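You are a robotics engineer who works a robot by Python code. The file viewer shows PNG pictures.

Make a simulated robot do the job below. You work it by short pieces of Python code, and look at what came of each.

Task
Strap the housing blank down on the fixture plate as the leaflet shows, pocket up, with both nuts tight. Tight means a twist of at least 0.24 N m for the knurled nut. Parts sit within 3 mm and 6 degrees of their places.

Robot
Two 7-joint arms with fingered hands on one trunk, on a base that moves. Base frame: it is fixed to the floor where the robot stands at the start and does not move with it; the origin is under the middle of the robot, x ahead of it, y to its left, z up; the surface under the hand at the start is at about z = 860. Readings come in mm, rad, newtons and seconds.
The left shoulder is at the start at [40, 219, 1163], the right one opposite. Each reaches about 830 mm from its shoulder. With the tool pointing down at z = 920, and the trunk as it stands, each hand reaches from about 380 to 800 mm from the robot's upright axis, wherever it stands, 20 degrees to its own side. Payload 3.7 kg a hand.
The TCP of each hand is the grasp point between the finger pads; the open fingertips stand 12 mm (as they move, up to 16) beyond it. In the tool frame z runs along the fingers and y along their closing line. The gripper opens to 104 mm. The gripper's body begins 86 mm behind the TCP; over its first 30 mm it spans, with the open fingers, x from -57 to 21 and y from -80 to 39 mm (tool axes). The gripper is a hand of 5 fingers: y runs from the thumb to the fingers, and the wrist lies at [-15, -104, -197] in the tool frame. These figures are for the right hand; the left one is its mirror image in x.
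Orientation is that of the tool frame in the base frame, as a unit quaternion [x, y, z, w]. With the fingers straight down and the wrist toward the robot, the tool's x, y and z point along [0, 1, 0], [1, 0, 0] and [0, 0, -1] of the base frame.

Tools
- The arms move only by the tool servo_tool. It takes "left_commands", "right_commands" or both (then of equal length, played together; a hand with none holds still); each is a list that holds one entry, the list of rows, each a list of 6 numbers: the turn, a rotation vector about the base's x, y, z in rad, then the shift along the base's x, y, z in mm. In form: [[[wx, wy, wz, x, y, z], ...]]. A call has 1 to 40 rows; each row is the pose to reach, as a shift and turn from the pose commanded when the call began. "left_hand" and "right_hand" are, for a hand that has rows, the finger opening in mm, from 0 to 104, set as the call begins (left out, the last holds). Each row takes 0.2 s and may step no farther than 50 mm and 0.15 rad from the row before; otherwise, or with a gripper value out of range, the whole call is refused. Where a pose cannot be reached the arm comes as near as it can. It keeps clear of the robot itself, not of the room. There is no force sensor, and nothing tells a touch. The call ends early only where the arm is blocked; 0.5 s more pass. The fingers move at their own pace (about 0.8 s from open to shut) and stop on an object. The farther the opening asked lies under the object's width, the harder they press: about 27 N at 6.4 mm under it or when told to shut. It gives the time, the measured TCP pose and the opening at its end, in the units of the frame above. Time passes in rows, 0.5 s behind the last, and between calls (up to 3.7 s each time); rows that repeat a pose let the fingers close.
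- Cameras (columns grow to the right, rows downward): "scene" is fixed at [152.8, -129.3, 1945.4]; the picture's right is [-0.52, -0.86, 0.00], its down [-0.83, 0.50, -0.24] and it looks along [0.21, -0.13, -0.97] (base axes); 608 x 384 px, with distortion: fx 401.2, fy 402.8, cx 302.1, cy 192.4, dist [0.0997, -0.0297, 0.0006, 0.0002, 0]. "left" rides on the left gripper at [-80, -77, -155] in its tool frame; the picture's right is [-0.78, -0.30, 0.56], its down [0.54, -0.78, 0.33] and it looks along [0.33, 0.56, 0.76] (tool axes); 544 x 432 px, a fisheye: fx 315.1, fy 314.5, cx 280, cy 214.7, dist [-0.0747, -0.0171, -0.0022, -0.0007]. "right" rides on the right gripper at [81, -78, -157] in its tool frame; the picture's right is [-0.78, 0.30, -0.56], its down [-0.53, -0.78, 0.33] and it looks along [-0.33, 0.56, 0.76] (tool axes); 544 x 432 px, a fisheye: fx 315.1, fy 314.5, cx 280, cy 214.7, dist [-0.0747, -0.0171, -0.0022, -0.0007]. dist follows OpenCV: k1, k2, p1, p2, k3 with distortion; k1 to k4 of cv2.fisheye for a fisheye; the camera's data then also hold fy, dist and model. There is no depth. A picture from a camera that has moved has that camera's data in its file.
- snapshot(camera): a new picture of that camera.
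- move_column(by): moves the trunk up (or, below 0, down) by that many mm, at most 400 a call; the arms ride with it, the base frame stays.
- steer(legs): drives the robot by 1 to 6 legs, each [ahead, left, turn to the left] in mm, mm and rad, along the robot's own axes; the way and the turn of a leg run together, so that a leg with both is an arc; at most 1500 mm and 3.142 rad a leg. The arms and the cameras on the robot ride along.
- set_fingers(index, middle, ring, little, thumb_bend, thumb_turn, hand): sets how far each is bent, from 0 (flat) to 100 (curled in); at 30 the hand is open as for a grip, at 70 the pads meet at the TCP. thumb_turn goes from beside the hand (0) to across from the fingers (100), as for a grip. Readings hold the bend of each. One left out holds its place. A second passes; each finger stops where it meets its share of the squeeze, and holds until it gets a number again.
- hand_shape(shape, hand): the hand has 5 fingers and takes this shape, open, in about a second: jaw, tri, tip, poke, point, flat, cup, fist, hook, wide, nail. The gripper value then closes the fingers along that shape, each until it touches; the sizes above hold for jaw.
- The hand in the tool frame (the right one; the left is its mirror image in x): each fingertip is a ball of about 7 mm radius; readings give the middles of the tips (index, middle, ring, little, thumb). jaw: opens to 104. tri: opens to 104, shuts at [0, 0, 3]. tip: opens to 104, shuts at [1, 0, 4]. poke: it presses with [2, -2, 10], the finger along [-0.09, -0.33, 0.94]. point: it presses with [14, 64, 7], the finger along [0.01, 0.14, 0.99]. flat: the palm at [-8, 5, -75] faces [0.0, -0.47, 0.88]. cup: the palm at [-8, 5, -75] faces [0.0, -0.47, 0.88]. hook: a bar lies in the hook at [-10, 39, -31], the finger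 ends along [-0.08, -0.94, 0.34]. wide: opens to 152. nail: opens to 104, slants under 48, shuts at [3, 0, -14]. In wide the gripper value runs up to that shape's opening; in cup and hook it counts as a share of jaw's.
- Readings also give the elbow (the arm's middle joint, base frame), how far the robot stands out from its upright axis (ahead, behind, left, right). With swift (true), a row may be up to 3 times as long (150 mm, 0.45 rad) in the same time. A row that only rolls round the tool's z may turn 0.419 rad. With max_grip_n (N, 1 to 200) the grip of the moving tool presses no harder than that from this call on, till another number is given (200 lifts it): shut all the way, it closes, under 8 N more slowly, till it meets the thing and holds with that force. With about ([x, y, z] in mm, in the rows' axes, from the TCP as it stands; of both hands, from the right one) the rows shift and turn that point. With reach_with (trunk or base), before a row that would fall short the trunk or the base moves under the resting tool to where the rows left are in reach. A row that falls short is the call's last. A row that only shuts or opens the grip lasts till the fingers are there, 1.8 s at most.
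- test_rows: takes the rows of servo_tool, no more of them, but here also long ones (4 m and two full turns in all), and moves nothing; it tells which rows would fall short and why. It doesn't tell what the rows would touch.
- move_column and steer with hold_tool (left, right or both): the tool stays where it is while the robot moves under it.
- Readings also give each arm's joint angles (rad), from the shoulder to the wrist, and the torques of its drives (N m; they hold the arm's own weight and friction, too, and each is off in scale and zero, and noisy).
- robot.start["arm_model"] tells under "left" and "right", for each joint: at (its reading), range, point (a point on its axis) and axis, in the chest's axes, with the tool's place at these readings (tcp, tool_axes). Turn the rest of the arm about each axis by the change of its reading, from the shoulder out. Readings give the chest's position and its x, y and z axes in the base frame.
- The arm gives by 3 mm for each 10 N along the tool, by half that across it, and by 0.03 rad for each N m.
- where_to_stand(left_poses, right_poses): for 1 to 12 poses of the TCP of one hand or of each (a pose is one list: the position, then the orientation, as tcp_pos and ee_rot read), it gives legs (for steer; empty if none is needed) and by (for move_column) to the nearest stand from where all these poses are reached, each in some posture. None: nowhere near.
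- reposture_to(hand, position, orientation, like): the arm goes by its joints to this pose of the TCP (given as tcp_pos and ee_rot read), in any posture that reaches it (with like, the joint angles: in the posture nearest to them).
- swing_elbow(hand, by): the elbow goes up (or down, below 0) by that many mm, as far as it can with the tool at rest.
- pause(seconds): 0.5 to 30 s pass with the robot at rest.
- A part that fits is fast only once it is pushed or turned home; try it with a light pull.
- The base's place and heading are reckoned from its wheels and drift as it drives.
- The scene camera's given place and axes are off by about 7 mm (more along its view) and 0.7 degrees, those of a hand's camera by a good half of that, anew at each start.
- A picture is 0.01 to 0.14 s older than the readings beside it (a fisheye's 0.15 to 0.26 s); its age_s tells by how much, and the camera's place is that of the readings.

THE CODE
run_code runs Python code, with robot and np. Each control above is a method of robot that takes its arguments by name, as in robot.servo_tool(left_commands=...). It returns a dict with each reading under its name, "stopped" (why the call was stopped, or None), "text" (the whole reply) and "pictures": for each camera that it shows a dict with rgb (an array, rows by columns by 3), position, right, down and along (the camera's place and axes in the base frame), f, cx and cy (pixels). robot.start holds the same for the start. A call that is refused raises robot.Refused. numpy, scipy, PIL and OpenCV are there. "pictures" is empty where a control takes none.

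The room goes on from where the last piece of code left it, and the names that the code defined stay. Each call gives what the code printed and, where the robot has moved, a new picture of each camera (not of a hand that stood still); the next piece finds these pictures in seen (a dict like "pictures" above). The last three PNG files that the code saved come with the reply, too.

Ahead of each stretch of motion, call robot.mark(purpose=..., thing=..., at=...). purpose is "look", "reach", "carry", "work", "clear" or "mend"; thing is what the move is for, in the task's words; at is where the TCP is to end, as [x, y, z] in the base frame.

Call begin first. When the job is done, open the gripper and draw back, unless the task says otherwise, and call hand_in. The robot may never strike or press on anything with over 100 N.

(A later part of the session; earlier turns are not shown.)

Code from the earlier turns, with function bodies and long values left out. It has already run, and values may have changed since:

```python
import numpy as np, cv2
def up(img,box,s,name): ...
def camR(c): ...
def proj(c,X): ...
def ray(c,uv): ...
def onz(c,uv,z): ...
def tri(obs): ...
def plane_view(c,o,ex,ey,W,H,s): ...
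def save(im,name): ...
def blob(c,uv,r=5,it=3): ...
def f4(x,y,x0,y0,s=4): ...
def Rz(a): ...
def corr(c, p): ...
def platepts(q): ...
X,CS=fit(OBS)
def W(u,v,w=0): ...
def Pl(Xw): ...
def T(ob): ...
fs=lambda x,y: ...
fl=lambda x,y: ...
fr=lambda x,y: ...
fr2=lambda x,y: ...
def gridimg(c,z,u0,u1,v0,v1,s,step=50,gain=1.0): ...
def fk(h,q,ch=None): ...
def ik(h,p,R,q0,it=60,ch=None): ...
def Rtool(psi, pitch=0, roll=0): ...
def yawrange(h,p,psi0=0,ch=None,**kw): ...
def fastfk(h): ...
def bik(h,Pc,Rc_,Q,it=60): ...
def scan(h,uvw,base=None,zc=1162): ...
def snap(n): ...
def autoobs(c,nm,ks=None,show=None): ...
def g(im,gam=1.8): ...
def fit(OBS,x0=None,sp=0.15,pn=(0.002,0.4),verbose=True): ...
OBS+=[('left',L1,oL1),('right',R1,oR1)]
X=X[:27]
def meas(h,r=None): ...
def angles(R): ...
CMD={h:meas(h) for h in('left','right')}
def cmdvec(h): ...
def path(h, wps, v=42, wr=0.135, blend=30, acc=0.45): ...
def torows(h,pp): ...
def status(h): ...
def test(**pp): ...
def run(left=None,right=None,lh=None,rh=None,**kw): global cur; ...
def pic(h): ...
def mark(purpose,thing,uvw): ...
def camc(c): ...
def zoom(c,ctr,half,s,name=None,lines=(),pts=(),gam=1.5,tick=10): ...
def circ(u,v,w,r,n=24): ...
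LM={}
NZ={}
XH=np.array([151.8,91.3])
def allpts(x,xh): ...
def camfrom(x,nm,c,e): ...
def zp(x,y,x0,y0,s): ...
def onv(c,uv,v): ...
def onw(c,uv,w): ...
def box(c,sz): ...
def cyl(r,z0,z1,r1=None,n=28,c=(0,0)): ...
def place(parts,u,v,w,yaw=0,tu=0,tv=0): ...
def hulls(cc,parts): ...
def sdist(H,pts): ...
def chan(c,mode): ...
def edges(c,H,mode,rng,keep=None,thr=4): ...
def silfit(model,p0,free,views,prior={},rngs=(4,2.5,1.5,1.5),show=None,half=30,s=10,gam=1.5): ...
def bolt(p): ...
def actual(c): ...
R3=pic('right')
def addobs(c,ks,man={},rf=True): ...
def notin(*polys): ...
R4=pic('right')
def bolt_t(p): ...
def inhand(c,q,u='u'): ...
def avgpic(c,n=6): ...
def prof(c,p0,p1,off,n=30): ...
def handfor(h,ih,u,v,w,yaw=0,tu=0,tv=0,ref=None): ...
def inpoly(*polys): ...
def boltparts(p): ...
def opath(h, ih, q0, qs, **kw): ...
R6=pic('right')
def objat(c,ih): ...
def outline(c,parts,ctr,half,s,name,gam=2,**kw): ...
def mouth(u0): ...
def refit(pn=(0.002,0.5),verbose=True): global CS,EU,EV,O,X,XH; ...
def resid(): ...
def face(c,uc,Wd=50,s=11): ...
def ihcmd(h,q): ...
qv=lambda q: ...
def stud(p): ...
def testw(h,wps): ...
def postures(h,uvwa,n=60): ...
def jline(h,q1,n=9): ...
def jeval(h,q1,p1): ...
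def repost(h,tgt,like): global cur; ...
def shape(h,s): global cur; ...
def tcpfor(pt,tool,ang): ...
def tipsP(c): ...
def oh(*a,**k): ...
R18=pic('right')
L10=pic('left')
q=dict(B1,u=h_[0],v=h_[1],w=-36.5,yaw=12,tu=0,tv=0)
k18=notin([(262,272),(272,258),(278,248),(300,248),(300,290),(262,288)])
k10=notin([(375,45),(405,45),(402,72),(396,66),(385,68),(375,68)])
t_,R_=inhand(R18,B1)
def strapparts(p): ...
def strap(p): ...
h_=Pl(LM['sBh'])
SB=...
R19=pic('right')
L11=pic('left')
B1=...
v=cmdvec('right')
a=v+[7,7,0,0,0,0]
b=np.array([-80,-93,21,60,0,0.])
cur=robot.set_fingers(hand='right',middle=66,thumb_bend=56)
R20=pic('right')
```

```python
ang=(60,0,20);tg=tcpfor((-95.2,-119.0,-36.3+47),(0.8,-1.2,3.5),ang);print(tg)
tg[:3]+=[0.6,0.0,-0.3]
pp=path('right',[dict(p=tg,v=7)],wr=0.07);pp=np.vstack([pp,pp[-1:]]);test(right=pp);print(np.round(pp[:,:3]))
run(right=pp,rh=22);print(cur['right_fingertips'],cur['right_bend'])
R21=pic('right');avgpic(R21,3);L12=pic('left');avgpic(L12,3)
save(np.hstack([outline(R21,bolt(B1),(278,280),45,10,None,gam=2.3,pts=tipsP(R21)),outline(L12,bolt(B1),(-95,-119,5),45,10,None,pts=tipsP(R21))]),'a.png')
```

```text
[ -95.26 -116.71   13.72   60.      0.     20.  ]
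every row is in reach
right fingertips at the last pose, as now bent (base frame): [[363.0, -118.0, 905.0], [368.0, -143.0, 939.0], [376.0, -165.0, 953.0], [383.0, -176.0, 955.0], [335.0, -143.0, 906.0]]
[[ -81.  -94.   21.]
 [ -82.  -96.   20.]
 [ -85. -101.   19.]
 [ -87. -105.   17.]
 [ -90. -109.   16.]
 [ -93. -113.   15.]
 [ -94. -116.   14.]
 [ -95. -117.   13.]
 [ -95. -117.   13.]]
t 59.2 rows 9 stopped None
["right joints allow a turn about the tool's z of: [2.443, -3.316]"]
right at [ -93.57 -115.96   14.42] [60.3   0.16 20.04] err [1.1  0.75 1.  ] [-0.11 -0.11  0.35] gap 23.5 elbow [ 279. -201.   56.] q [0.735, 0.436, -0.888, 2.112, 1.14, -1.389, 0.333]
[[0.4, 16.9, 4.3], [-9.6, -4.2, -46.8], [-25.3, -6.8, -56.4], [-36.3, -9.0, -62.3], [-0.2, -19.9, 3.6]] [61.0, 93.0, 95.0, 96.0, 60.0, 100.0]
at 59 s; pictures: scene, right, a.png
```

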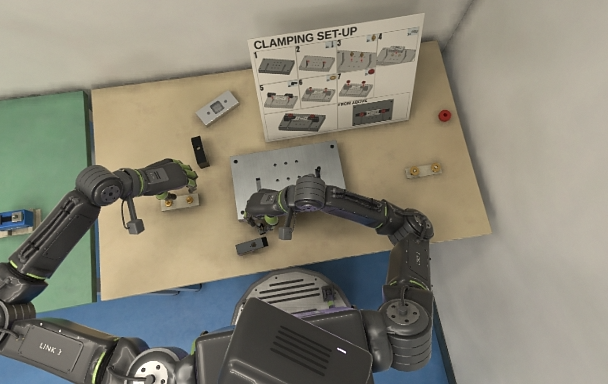

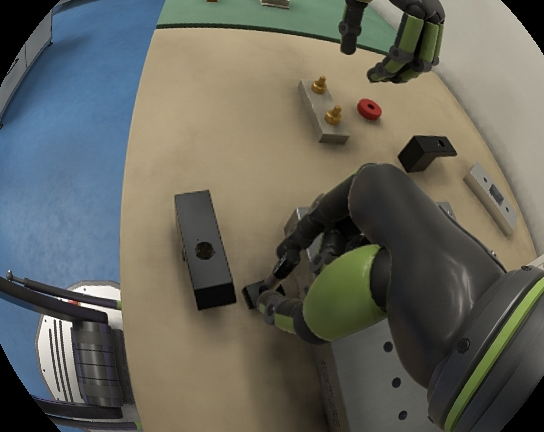

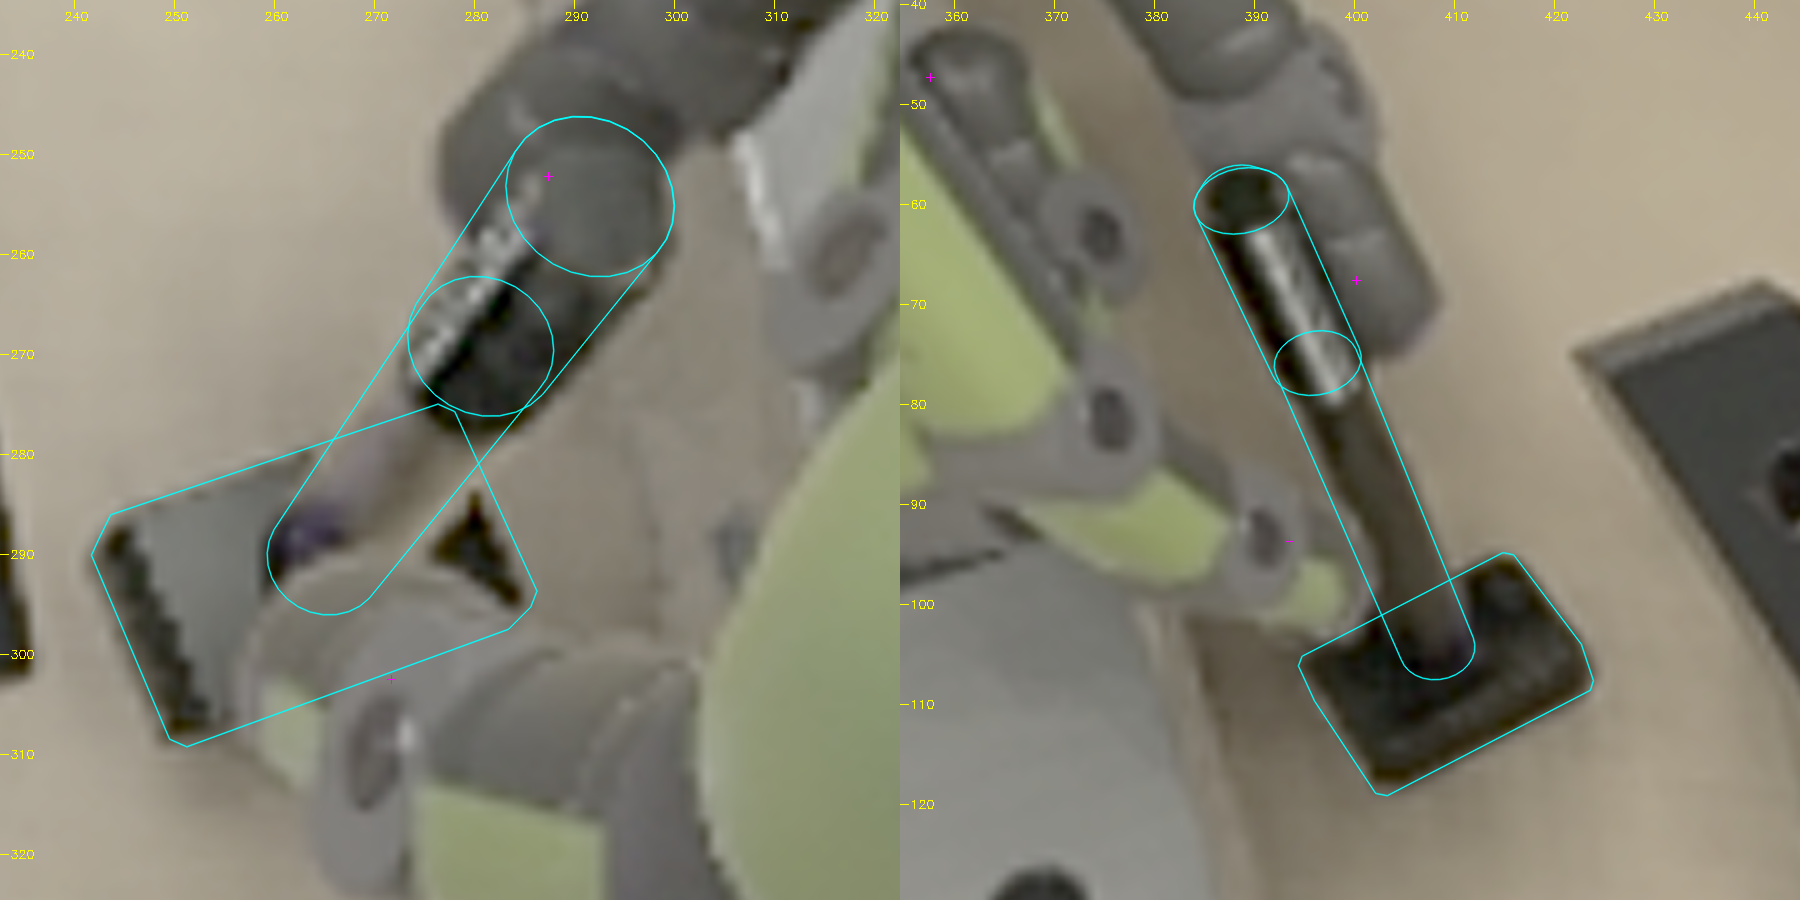

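```python
addobs(L12,['FL','BL','ml','mc','bl','bc','br'],rf=False)
addobs(R21,['fc','fr','fl'] if False else None,dict(sBh=(204.2,250.2)),rf=False);OBS[-1][2].update(autoobs(R21,'right',['fc','fr']));print(OBS[-1][2]);refit()
k21=notin([(255,291),(300,291),(300,330),(252,330)],[(272,235),(305,235),(302,255),(285,255),(279,260),(272,260)])
B1b=silfit(bolt,B1,['u','v','yaw'],[(R21,'dark',k21)],rngs=(3,2,1.5))
t_,R_=inhand(R21,B1b);s=(3.5-t_[2])/R_[2,2];print('axis at tips',t_+R_[:,2]*s,s)
p,R=actual(R21);print(Pl(p)-Pl(CMD['right'][0]))
zoom(R21,(272,216),(272,216),2,'b.png',pts=[Pl(p) for p in allpts(X,XH).values()]+[Pl(p) for p in LM.values()],tick=50)
```

```text
{'sBh': array([204.2, 250.2]), 'fc': array([395.96, 382.19]), 'fr': array([402.3 , 414.87])}
plate [ 430.18 -257.22  895.62   -0.36   29.96   44.93  134.99   72.03    0.11] -20.79 [148.85  89.07] sd [0.33 0.27 0.52]
left [ 0.32 -0.5  -0.16] [  4.81  -0.06 -12.15] sd [0.07 0.07 0.06] [0.48 0.52 0.54]
right [-0.05  0.39 -0.28] [-0.63 -2.59 -3.69] sd [0.05 0.05 0.05] [0.35 0.39 0.57]
cost 126.4 last noise [-0.11 -0.03  0.13] [ 0.42 -0.46  0.75] {'sBh': [-0.4, 0.3], 'fc': [0.0, -0.1], 'fr': [0.1, 0.1]}
{'u': (-93.89, 0.1), 'v': (-118.26, 0.08), 'yaw': (6.85, 0.74)} n [154] med 0.3
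axis at tips [ 1.86 -0.9   3.5 ] 48.57855649000088
[1.37 1.31 1.75]
b.png x0,y0,s 0 0 2
at 59 s; pictures: b.png
```

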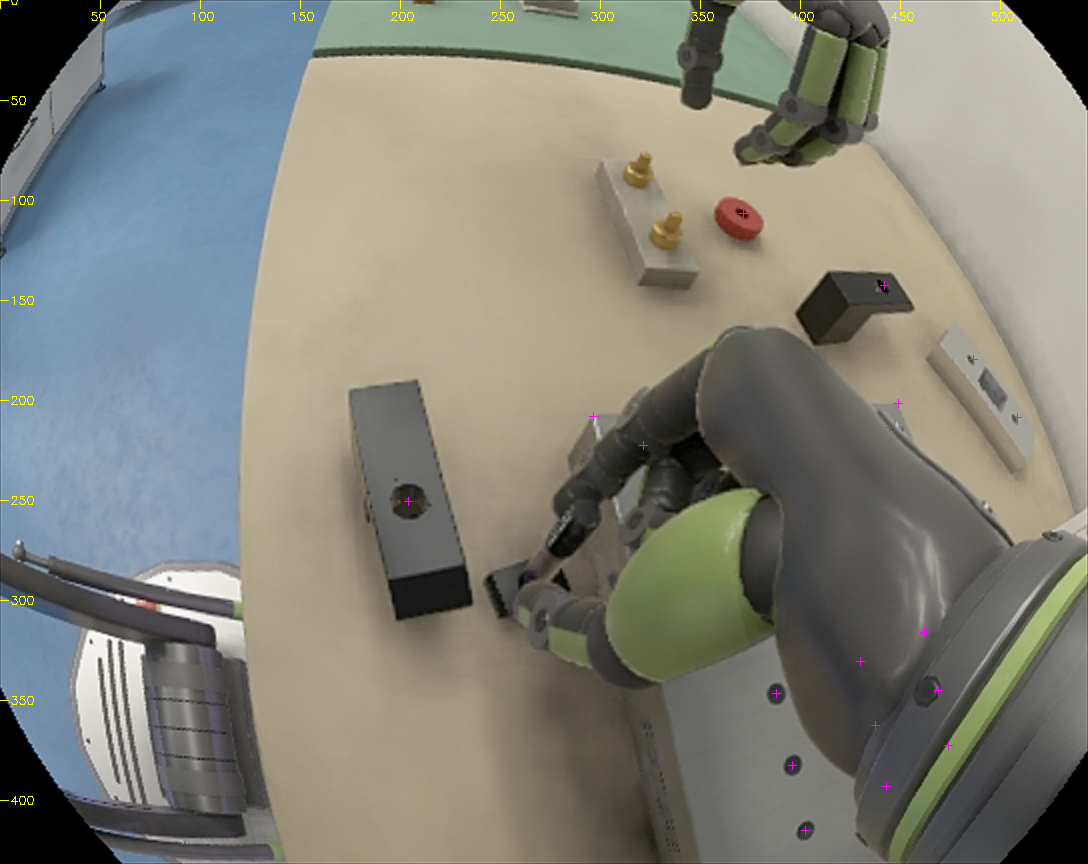

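```python
v=cmdvec('right');v[:3]+=[-0.3,-0.5,0]
run(right=[v,v,v],rh=0,max_grip_n=5);print(cur['right_fingertips'],cur['right_bend'])
q=dict(B1,u=-94.8,v=-118.8)
IH=ihcmd('right',q)
mark('carry','second T-bolt',(-82,0,28))
wb=-17.4-4.4
pp=opath('right',IH,qv(q),[(-93,-117.5,-28,11,0,0),(-82,-109,wb,0,0,0)],v=9,wr=0.08,blend=2);pp=np.vstack([pp,pp[-1:]])
run(right=pp);print(cur['right_fingertips'],cur['right_bend'])
R22=pic('right');L13=pic('left');S7=pic('scene')
q=dict(B1,u=-82,v=-109,w=wb,yaw=0)
save(np.hstack([outline(R22,bolt(q),(278,280),45,10,None,gam=2.3,lines=[mouth(-82)]),outline(L13,bolt(q),(-82,-109,10),45,10,None,lines=[mouth(-82)])]),'a.png')
```

```text
t 60.9 rows 3 stopped None
["right joints allow a turn about the tool's z of: [2.443, -3.316]"]
right at [ -95.24 -117.74   12.28] [60.28  0.16 20.04] err [-0.33 -0.68 -1.  ] [-0.11 -0.11  0.35] gap 5.8 elbow [ 276. -199.   60.] q [0.733, 0.436, -0.89, 2.115, 1.136, -1.389, 0.337]
[[0.9, 7.1, 3.6], [-9.7, -3.5, -52.9], [-25.1, -6.6, -61.1], [-35.9, -8.7, -66.8], [-1.0, -12.4, 2.1]] [68.0, 97.0, 99.0, 100.0, 66.0, 100.0]
t 62.5 rows 7 stopped None
["right joints allow a turn about the tool's z of: [2.967, -3.665]"]
right at [ -82.3  -107.59   27.08] [47.66  0.25 20.  ] err [-0.57 -0.31 -0.6 ] [-0.16 -0.18  0.26] gap 5.9 elbow [ 290. -206.   57.] q [0.723, 0.469, -0.85, 2.21, 1.014, -1.428, 0.571]
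[[0.9, 7.1, 3.6], [-8.9, -3.2, -57.3], [-25.0, -5.8, -63.8], [-35.9, -5.6, -69.9], [-0.2, -12.5, 2.4]] [68.0, 99.0, 100.0, 100.0, 66.0, 100.0]
at 63 s; pictures: scene, right, a.png
```

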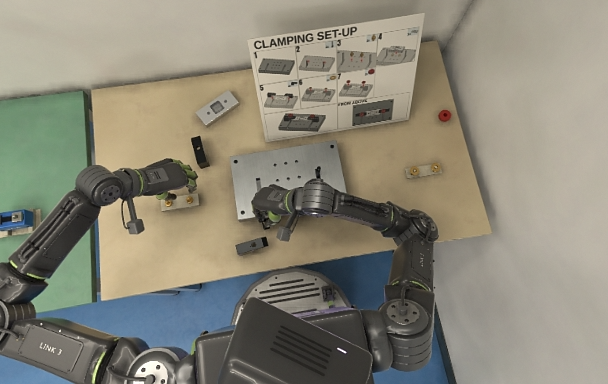

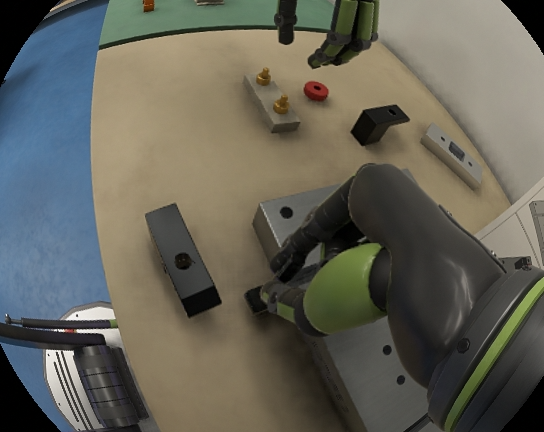

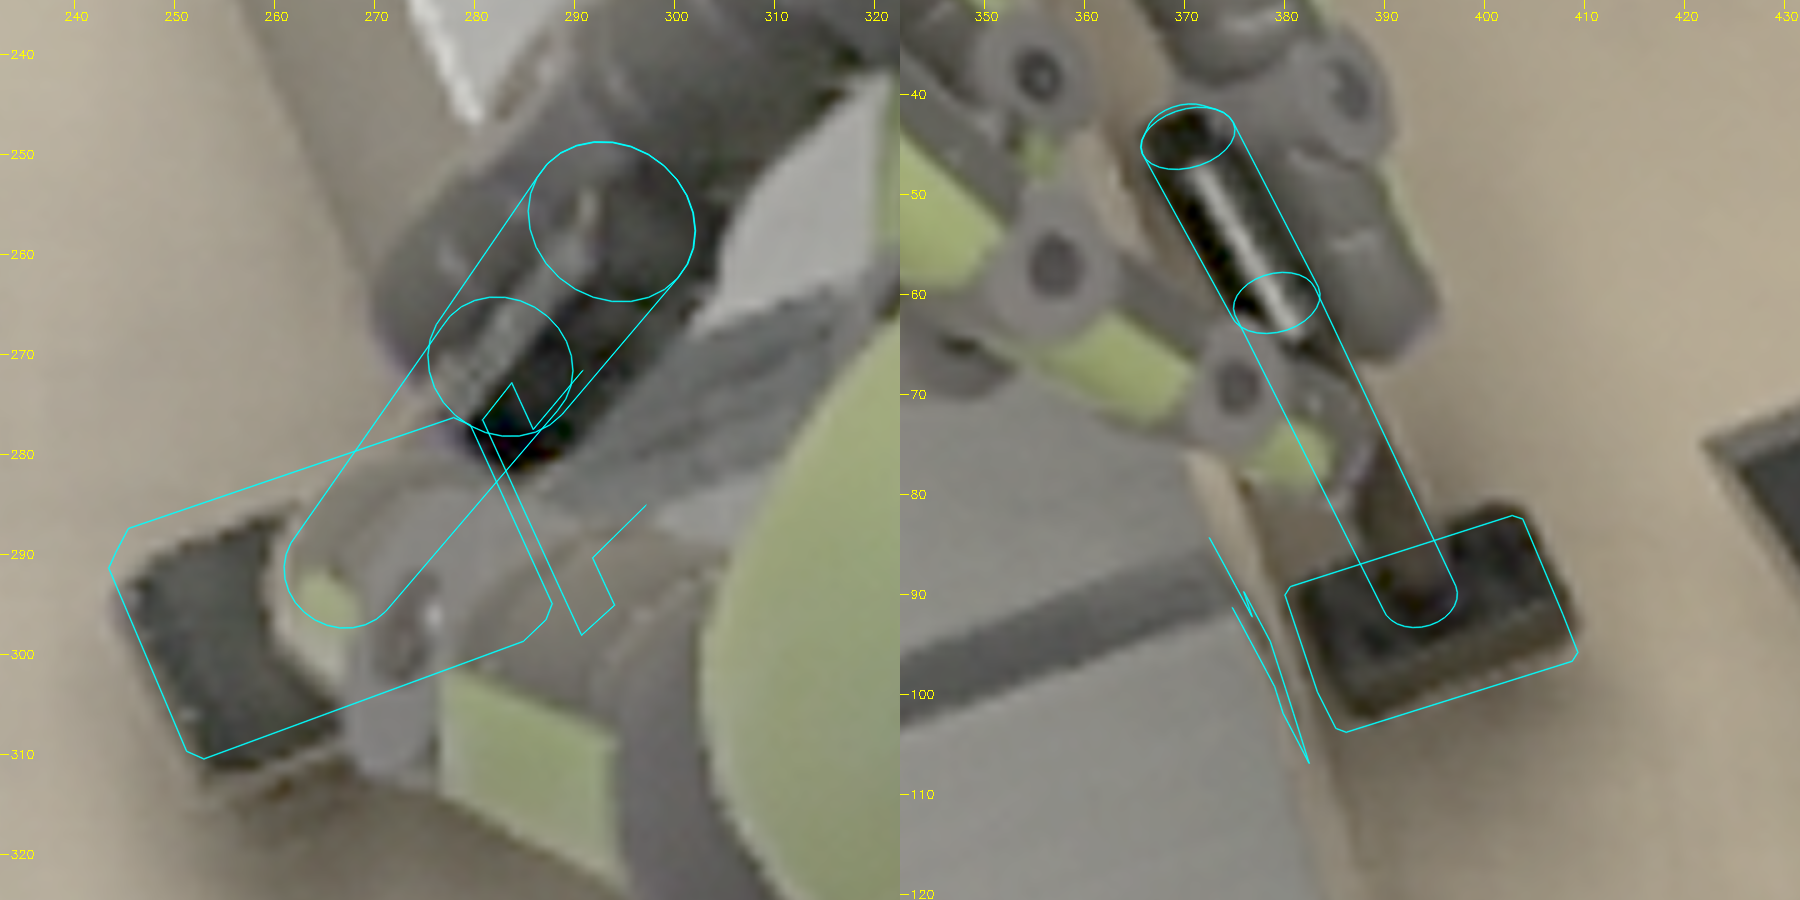

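```python
avgpic(R22,3);avgpic(L13,4)
addobs(L13,['FL','BL','ml','bl','bc','br'],rf=False)
addobs(R22,['FL','fc','fr'],dict(sBh=blob(R22,(182,261.5),11)))
k22=inpoly([(238,282),(259,280),(257,292),(256,298),(264,307),(264,313),(250,318),(238,305)],[(288,279),(301,264),(305,268),(292,283)])
k13=inpoly([(377,86),(386,84),(390,74),(400,74),(415,80),(415,110),(380,110)],[(363,46),(367,45),(376,63),(372,65)])
Bh=silfit(bolt,dict(q,u=-80.5,yaw=3,hw=17,hl=29,hh=8.8),['u','v','w','yaw','tu','tv'],[(R22,'dark',k22),(L13,'dark',k13)],rngs=(3,2,1.5,1.2),show='a.png',half=45,s=10,gam=2)
print('head centre',Bh['w']+Bh['hh']/2)
```

```text
plate [ 430.12 -257.18  895.64   -0.36   29.95   44.91  134.96   71.99    0.1 ] -20.77 [148.81  89.04] sd [0.32 0.26 0.52]
left [ 0.3  -0.49 -0.15] [  4.87   0.05 -12.18] sd [0.07 0.07 0.06] [0.46 0.51 0.52]
right [-0.07  0.4  -0.27] [-0.62 -2.57 -3.54] sd [0.05 0.05 0.05] [0.34 0.38 0.56]
cost 131.5 last noise [-0.02 -0.    0.13] [ 0.38  0.16 -0.32] {'fc': [0.0, -0.1], 'fr': [-0.0, -0.1], 'FL': [-0.0, 0.1], 'sBh': [-0.0, 0.3]}
{'u': (-80.32, 0.13), 'v': (-109.82, 0.1), 'w': (-21.2, 0.18), 'yaw': (3.56, 0.79), 'tu': (-1.49, 0.16), 'tv': (0.13, 0.16)} n [85, 115] med 0.19
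head centre -16.797580211785494
at 63 s; pictures: a.png
```

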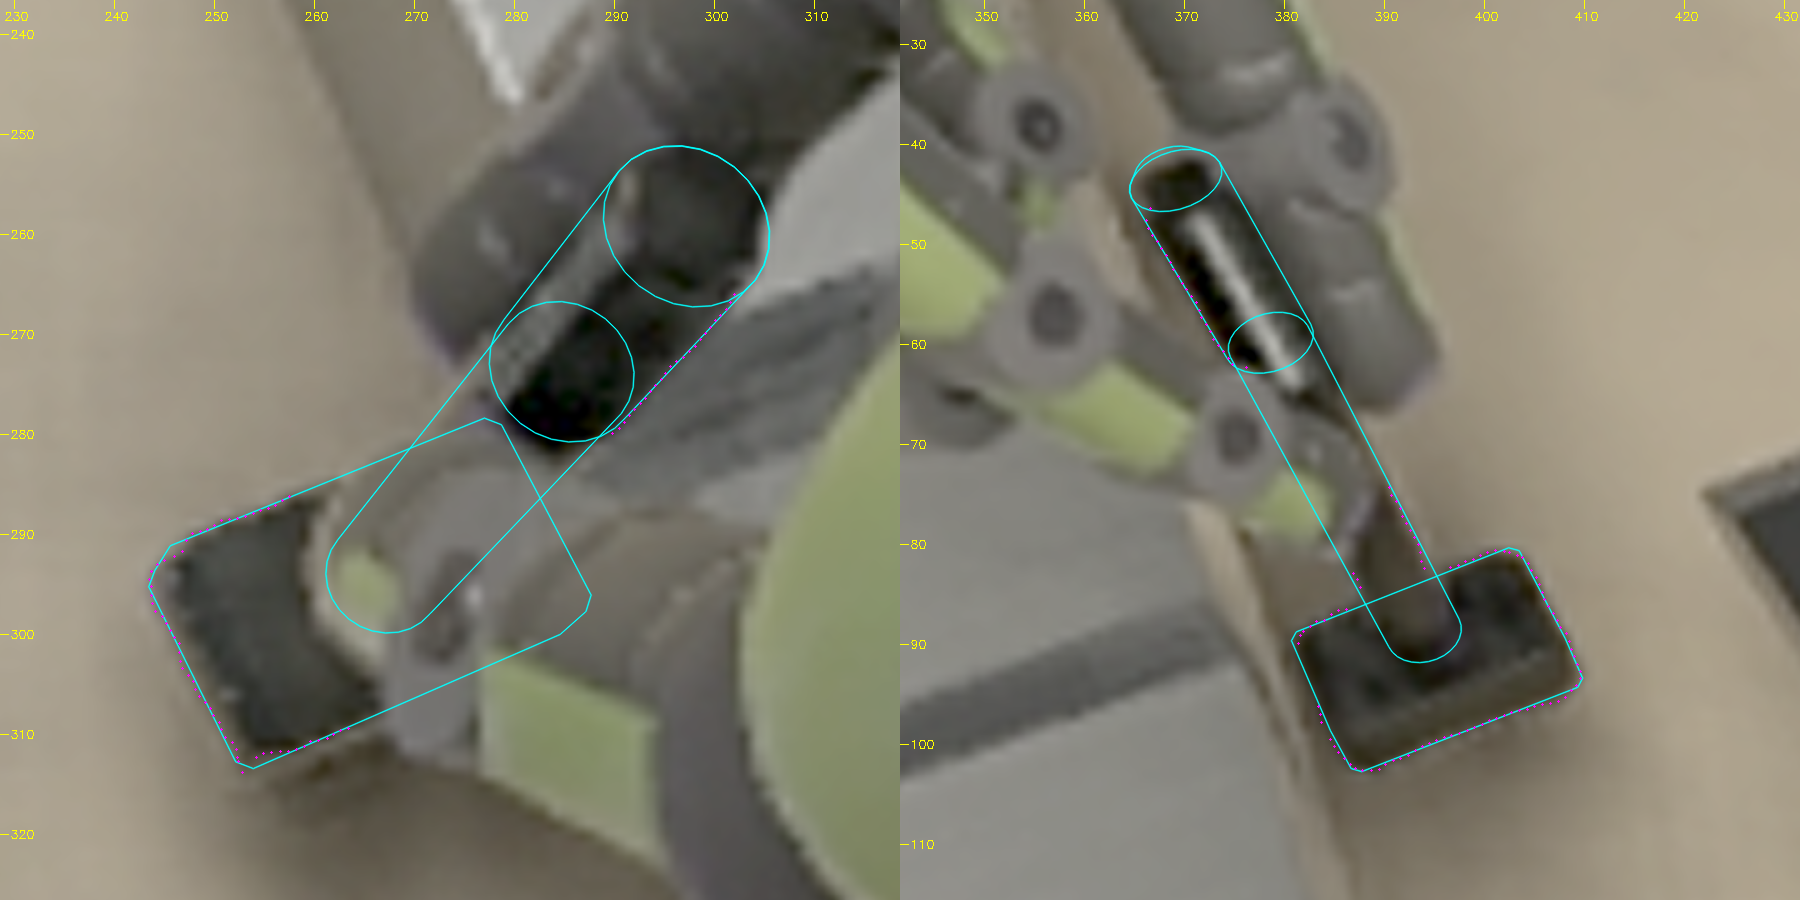

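```python
IH=ihcmd('right',Bh);wb=Bh['w']-0.3
pp=[handfor('right',IH,-81.3,-109.3,wb,1.5,-0.6,0),handfor('right',IH,-82,-108.3,wb,0.3,0,0)]+[handfor('right',IH,-82,v_,wb,0.3,0,0) for v_ in(-107,-105,-102,-98,-93,-87,-82,-80)]
run(right=pp);print(cur['right_fingertips'],cur['right_bend'])
R23=pic('right');L14=pic('left')
q=dict(Bh,u=-82,v=-80,w=wb,yaw=0,tu=0,tv=0)
save(np.hstack([outline(R23,bolt(q),(278,280),45,10,None,gam=2.3,lines=[mouth(-82)]),outline(L14,bolt(q),(-82,-85,10),45,10,None,lines=[mouth(-82)])]),'a.png')
```

```text
t 65.0 rows 10 stopped None
["right joints allow a turn about the tool's z of: [2.269, -3.491]"]
right at [-83.26 -77.91  26.26] [44.42 -0.94 18.77] err [ 0.19  0.65 -1.15] [ 0.01 -0.05 -0.11] gap 5.9 elbow [ 281. -202.   60.] q [0.74, 0.452, -0.846, 2.149, 0.963, -1.405, 0.571]
[[0.9, 7.1, 3.6], [-8.9, -3.2, -57.3], [-25.0, -5.8, -63.8], [-35.9, -5.6, -69.9], [-0.2, -12.5, 2.4]] [68.0, 99.0, 100.0, 100.0, 66.0, 100.0]
at 65 s; pictures: scene, right, a.png
```

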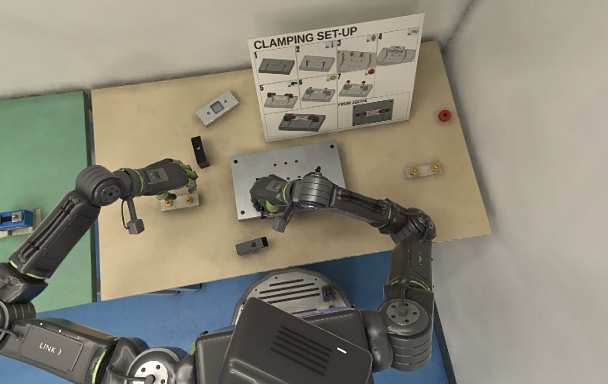

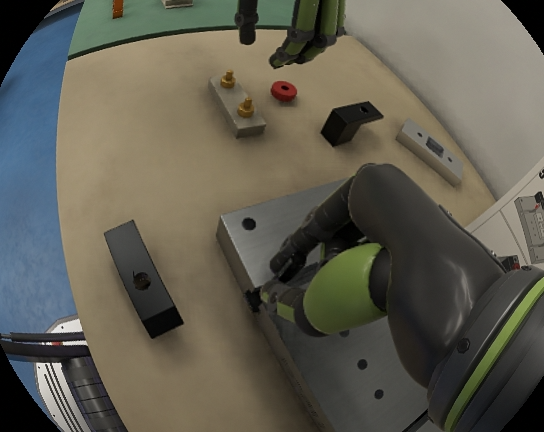

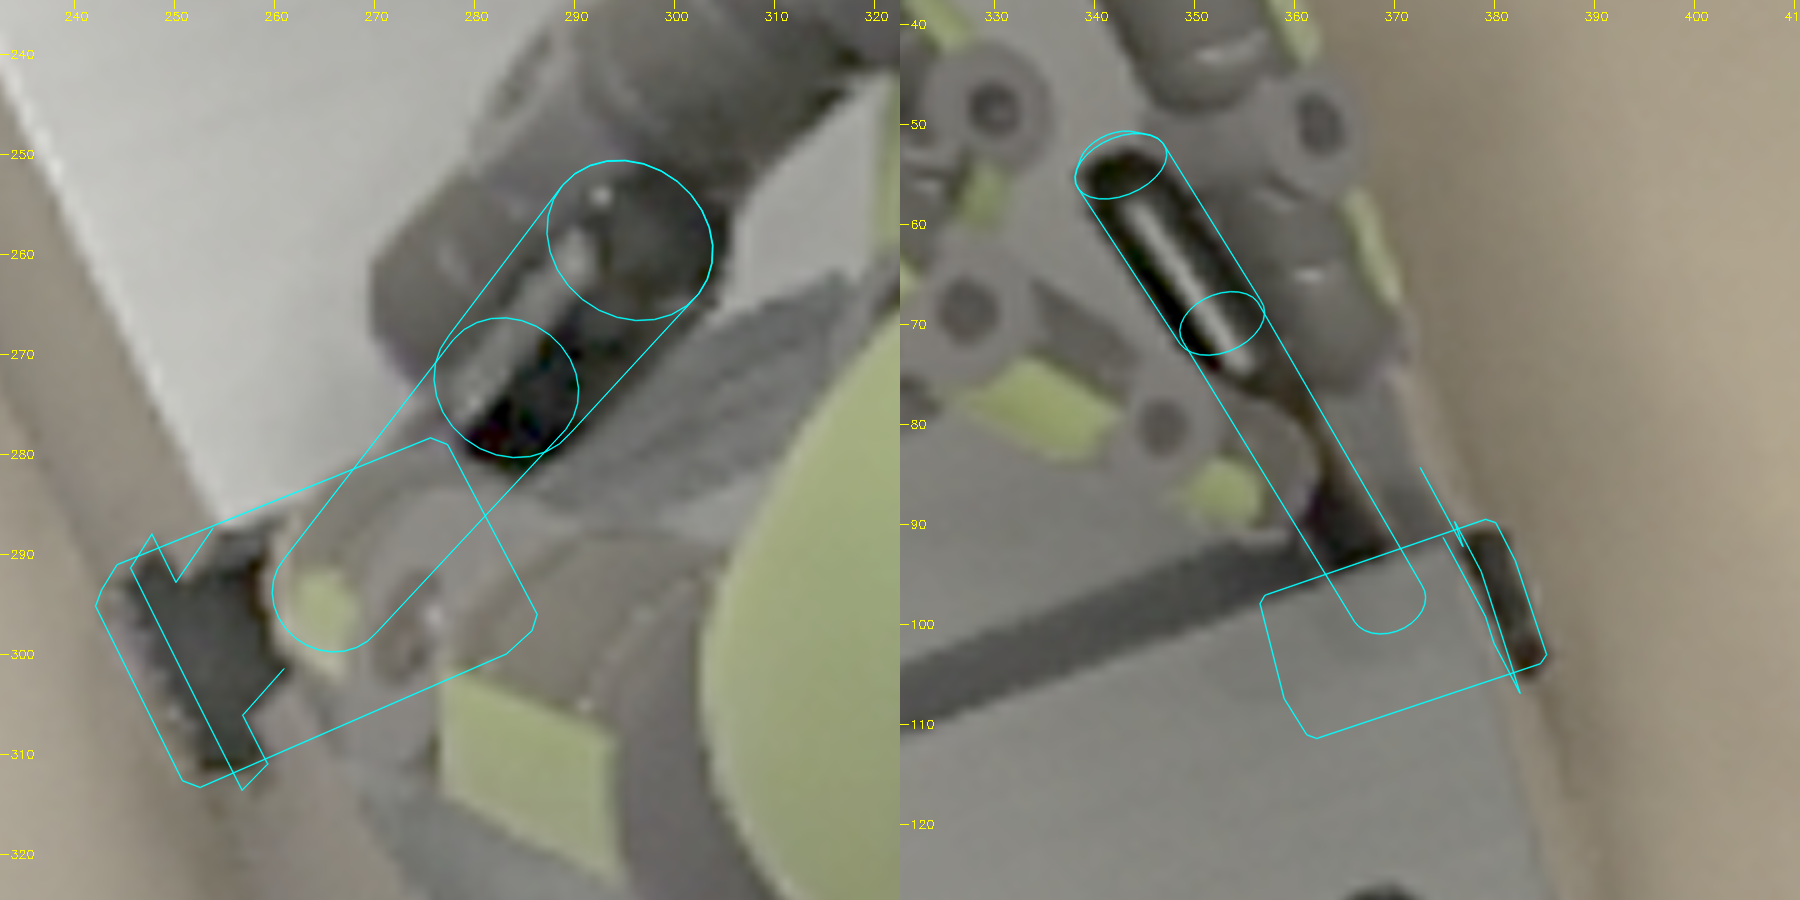

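```python
v=cmdvec('right');pp=path('right',[v+[0,80.0,0.2,0,0,0]],v=11);pp=np.vstack([pp,pp[-1:]]);test(right=pp)
run(right=pp);print(cur['right_fingertips'])
R24=pic('right');L15=pic('left');avgpic(L15,3)
addobs(L15,['FL','BL'],dict(sBh=blob(L15,(446,89),6)),rf=False);refit(verbose=False)
q=dict(Bh,u=-82,v=0,w=wb,yaw=0,tu=0,tv=0)
save(np.hstack([outline(R24,bolt(q),(278,280),45,10,None,gam=2.3),outline(L15,bolt(q),(-82,0,20),45,10,None)]),'a.png')
```

```text
every row is in reach
right fingertips at the last pose, as now bent (base frame): [[467.0, -175.0, 920.0], [468.0, -206.0, 974.0], [473.0, -223.0, 976.0], [477.0, -234.0, 977.0], [450.0, -184.0, 921.0]]
t 67.7 rows 11 stopped None
["right joints allow a turn about the tool's z of: [2.793, -2.967]"]
right at [-82.76   2.27  27.36] [44.42 -0.94 18.77] err [ 0.68  0.83 -0.25] [ 0.01 -0.05 -0.11] gap 2.8 elbow [ 265. -172.   79.] q [0.846, 0.387, -0.82, 1.841, 1.056, -1.346, 0.374]
[[2.4, 1.7, 2.8], [-8.7, -2.9, -55.3], [-25.6, -5.7, -63.5], [-37.1, -6.6, -67.8], [-2.1, -9.8, 2.6]]
at 68 s; pictures: scene, right, a.png
```

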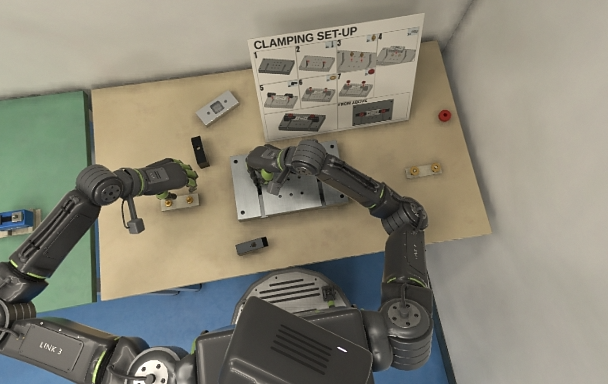

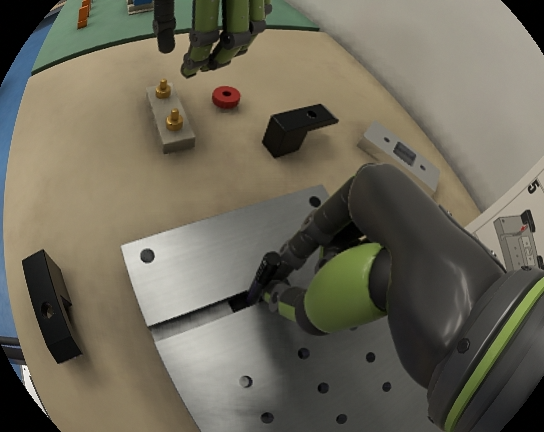

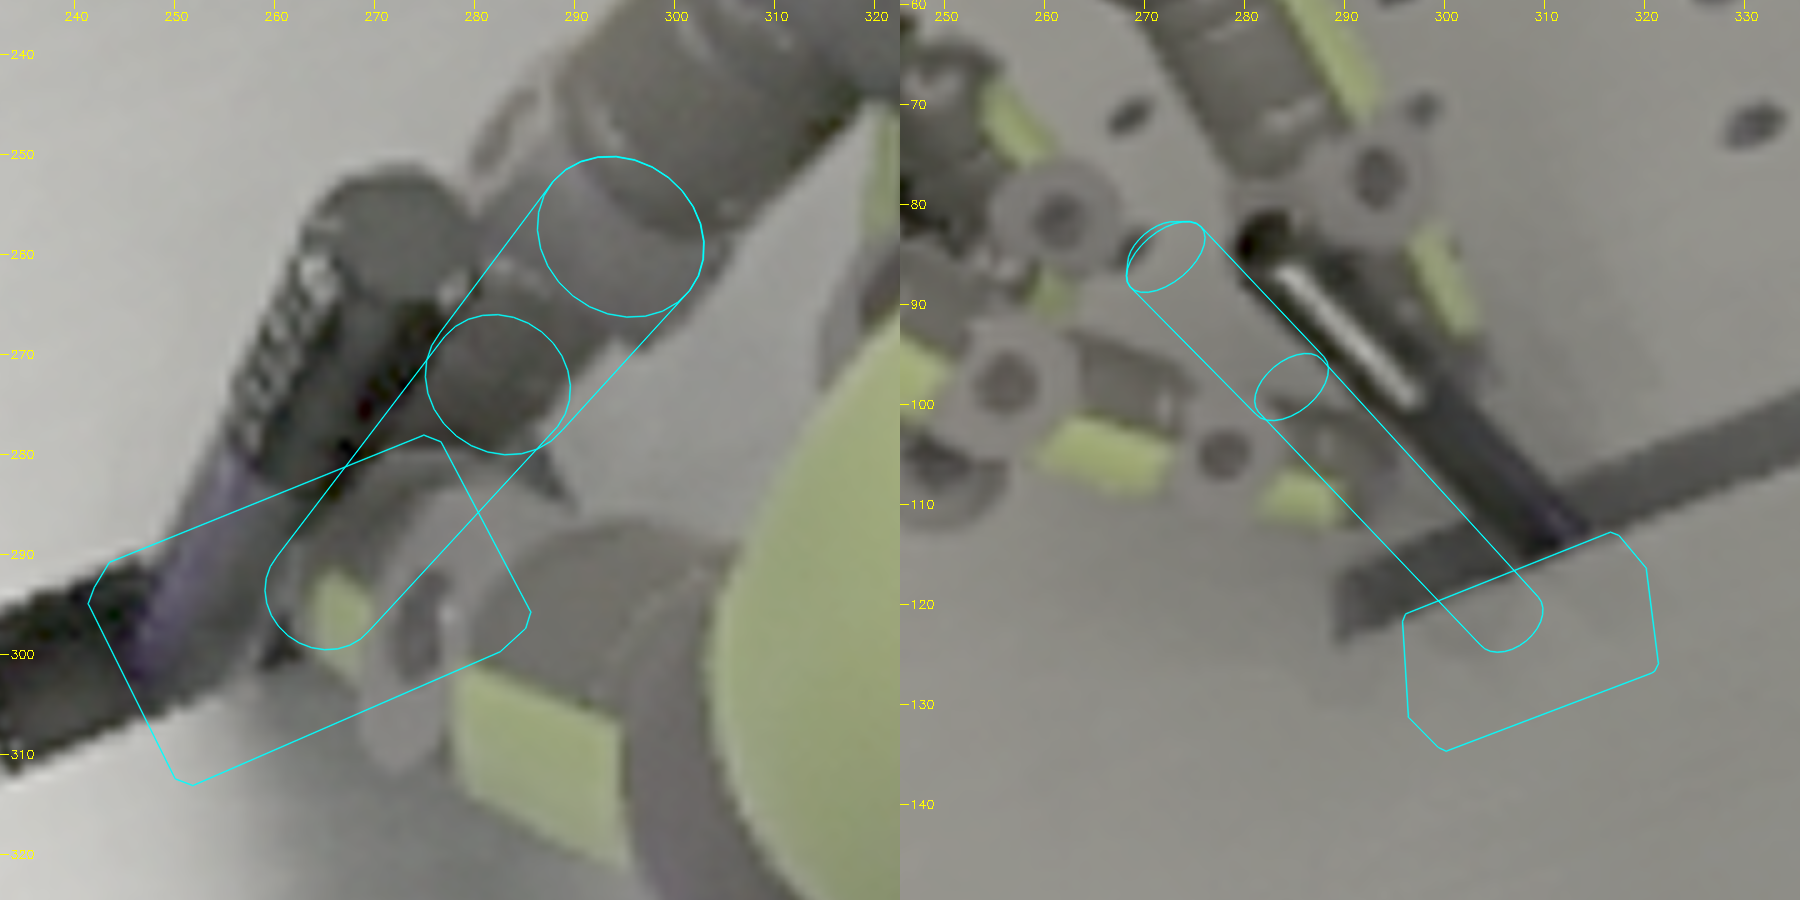

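```python
kk=inpoly([(300,105),(310,115),(306,116),(297,107)],[(303,97),(314,108),(317,106),(306,95)],[(278,86),(293,101),(290,103),(276,89)])
q=silfit(bolt,dict(q,v=-11.5),['v'],[(L15,'dark',kk)],rngs=(2,1.5));sv=q['v']
th=(0,-22.5,3)
wps=[tcpfor((-66,sv-9,20),th,(41,0,19)),tcpfor((-78,sv-17.5,13),th,(32,0,19)),tcpfor((-82,sv-15,12),th,(30,0,19)),dict(p=tcpfor((-82,-11.7+1.5,12),th,(30,0,19)),v=4.5)]
pp=path('right',wps,v=8,wr=0.08,blend=4);pp=np.vstack([pp,pp[-1:]]);test(right=pp);print(np.round(pp[:,:4]).T)
mark('work','second T-bolt',pp[-1])
run(right=pp,rh=30);print(cur['right_fingertips'])
R25=pic('right');L16=pic('left');avgpic(L16,3)
addobs(L16,['FL','BL'],dict(sBh=blob(L16,(446,89),6)),rf=False);refit(verbose=False)
q=dict(Bh,u=-82,v=0,w=wb,yaw=0,tu=0,tv=0)
save(np.hstack([outline(R25,bolt(q),(278,280),45,10,None,gam=2.3),outline(L16,bolt(q),(-82,0,20),45,10,None)]),'a.png')
```

```text
{'v': (-10.93, 0.31)} n [15] med 0.37
every row is in reach
right fingertips at the last pose, as now bent (base frame): [[474.0, -171.0, 908.0], [473.0, -201.0, 959.0], [473.0, -219.0, 962.0], [474.0, -232.0, 963.0], [462.0, -177.0, 908.0]]
[[-83. -81. -85. -89. -92. -92. -92. -92. -92. -92.]
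 [  1.  -2.  -6.  -8.  -3.   1.   6.   9.  10.  10.]
 [ 26.  23.  19.  16.  15.  15.  15.  15.  15.  15.]
 [ 44.  41.  36.  32.  30.  30.  30.  30.  30.  30.]]
t 69.8 rows 10 stopped None
["right joints allow a turn about the tool's z of: [2.443, -3.142]"]
right at [-92.83   9.14  15.89] [30.24 -0.02 19.04] err [-0.43 -0.63  1.06] [-0.    0.05  0.23] gap 30.2 elbow [ 253. -179.   64.] q [0.801, 0.354, -0.848, 1.894, 0.824, -1.367, 0.654]
[[0.4, 21.8, 3.1], [-8.2, -4.4, -47.7], [-24.5, -6.8, -54.8], [-35.5, -8.1, -61.2], [-0.1, -22.6, 3.1]]
at 70 s; pictures: scene, right, a.png
```

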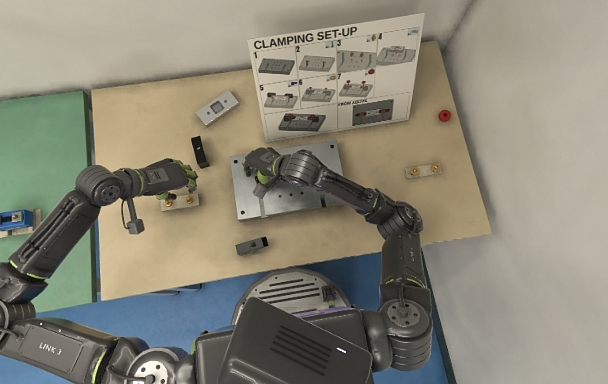

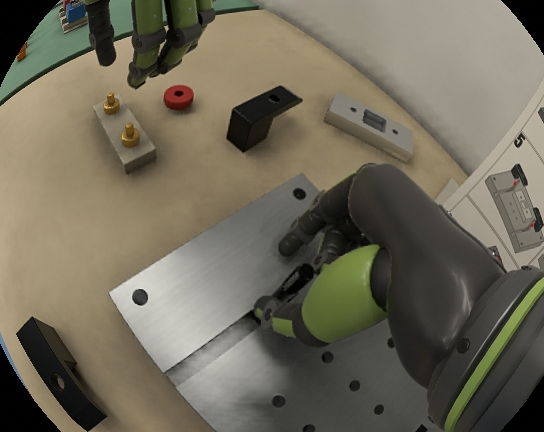

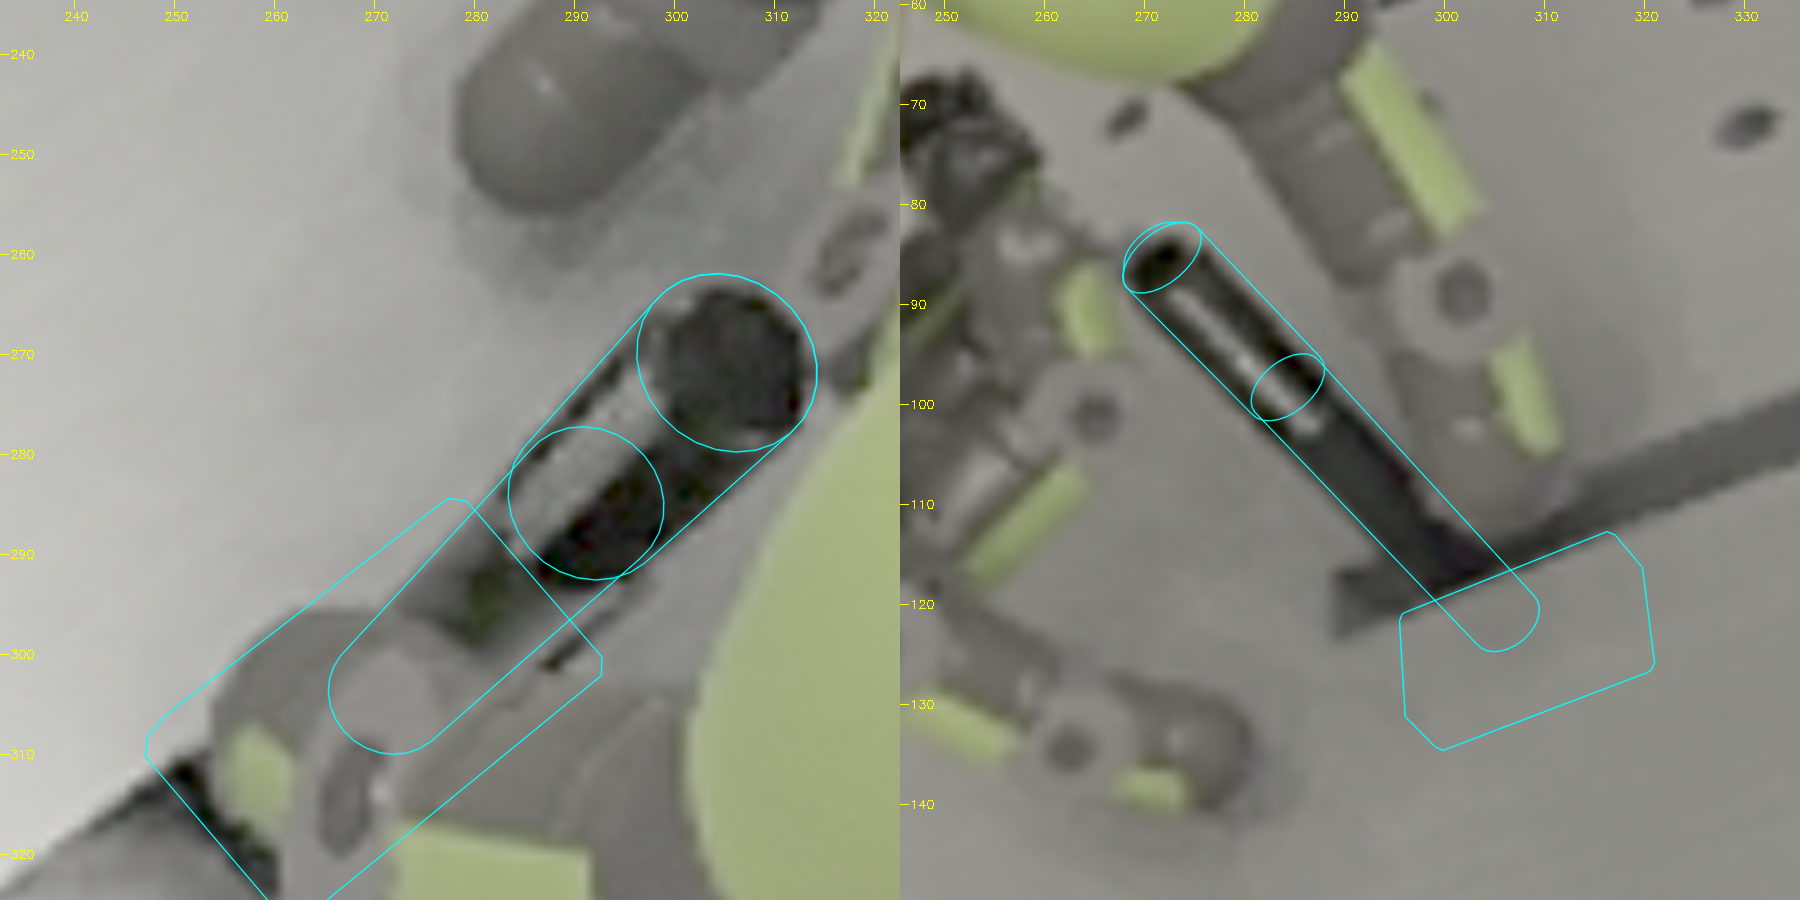

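```python
avgpic(R25,4);addobs(R25,['FL','BL','fl','fc','ml','mc'],dict(nL=(178.7,93.7)),rf=False);refit()
p1=Pl(tri([(camc(L12),(329,289.5)),(camc(R25),(130,136))])[0]);p2=Pl(tri([(camc(L12),(330.5,352)),(camc(R25),(111.5,104))])[0]);print(p1,p2)
save(np.hstack([zoom(R25,p1,28,12,gam=1.2),zoom(L12,p1,28,12,gam=1.2)]),'a.png')
def pinparts(p): return [cyl(p['rc'],0,p['hc']),cyl(p['rp'],p['hc'],p['hc']+p['hp']-1.2),cyl(p['rp'],p['hc']+p['hp']-1.2,p['hc']+p['hp'],p['rp']-1.2)]
def pin(p): return place(pinparts(p),p['u'],p['v'],p['w'],0,p.get('tu',0),p.get('tv',0))
PA=dict(u=p1[0],v=p1[1],w=p1[2]-5,rc=10,hc=10,rp=4,hp=14);PB=dict(PA,u=p2[0],v=p2[1])
vs=[(R25,'brass'),(L12,'brass'),(R22,'brass'),(R18,'brass'),(R4,'brass')]
PA=silfit(pin,PA,['u','v','w','rc','hc','rp','hp'],vs,rngs=(4,3,2,1.5),show='b.png',half=20,s=9)
PB=silfit(pin,dict(PA,u=p2[0],v=p2[1]),['u','v','w','rc','hc','rp','hp'],vs,rngs=(4,3,2,1.5),show='c.png',half=20,s=9)
```

```text
plate [ 430.05 -257.11  895.64   -0.36   29.94   44.9   134.93   71.96    0.11] -20.76 [148.76  89.01] sd [0.3  0.25 0.51]
left [ 0.31 -0.48 -0.12] [  4.87  -0.07 -12.18] sd [0.06 0.06 0.05] [0.45 0.5  0.51]
right [-0.08  0.41 -0.26] [-0.66 -2.58 -3.35] sd [0.05 0.05 0.05] [0.32 0.36 0.56]
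cost 136.9 last noise [ 0.03  0.02 -0.02] [ 0.63  0.19 -0.7 ] {'ml': [0.0, 0.1], 'mc': [-0.0, -0.0], 'fl': [-0.0, -0.2], 'BL': [0.0, 0.2], 'FL': [-0.0, -0.0], 'nL': [-0.3, -0.3]}
[-272.77   -9.99  -14.39] [-329.02   -9.46  -13.75]
{'u': (-271.96, 0.07), 'v': (-10.05, 0.07), 'w': (-19.14, 0.17), 'rc': (8.67, 0.07), 'hc': (8.56, 0.31), 'rp': (3.76, 0.12), 'hp': (12.09, 0.31)} n [95, 96, 78, 77, 45] med 0.2
{'u': (-327.8, 0.09), 'v': (-10.09, 0.08), 'w': (-18.97, 0.2), 'rc': (8.74, 0.08), 'hc': (8.36, 0.33), 'rp': (3.67, 0.13), 'hp': (12.41, 0.34)} n [83, 91, 68, 67, 39] med 0.19
at 70 s; pictures: a.png, b.png, c.png
```

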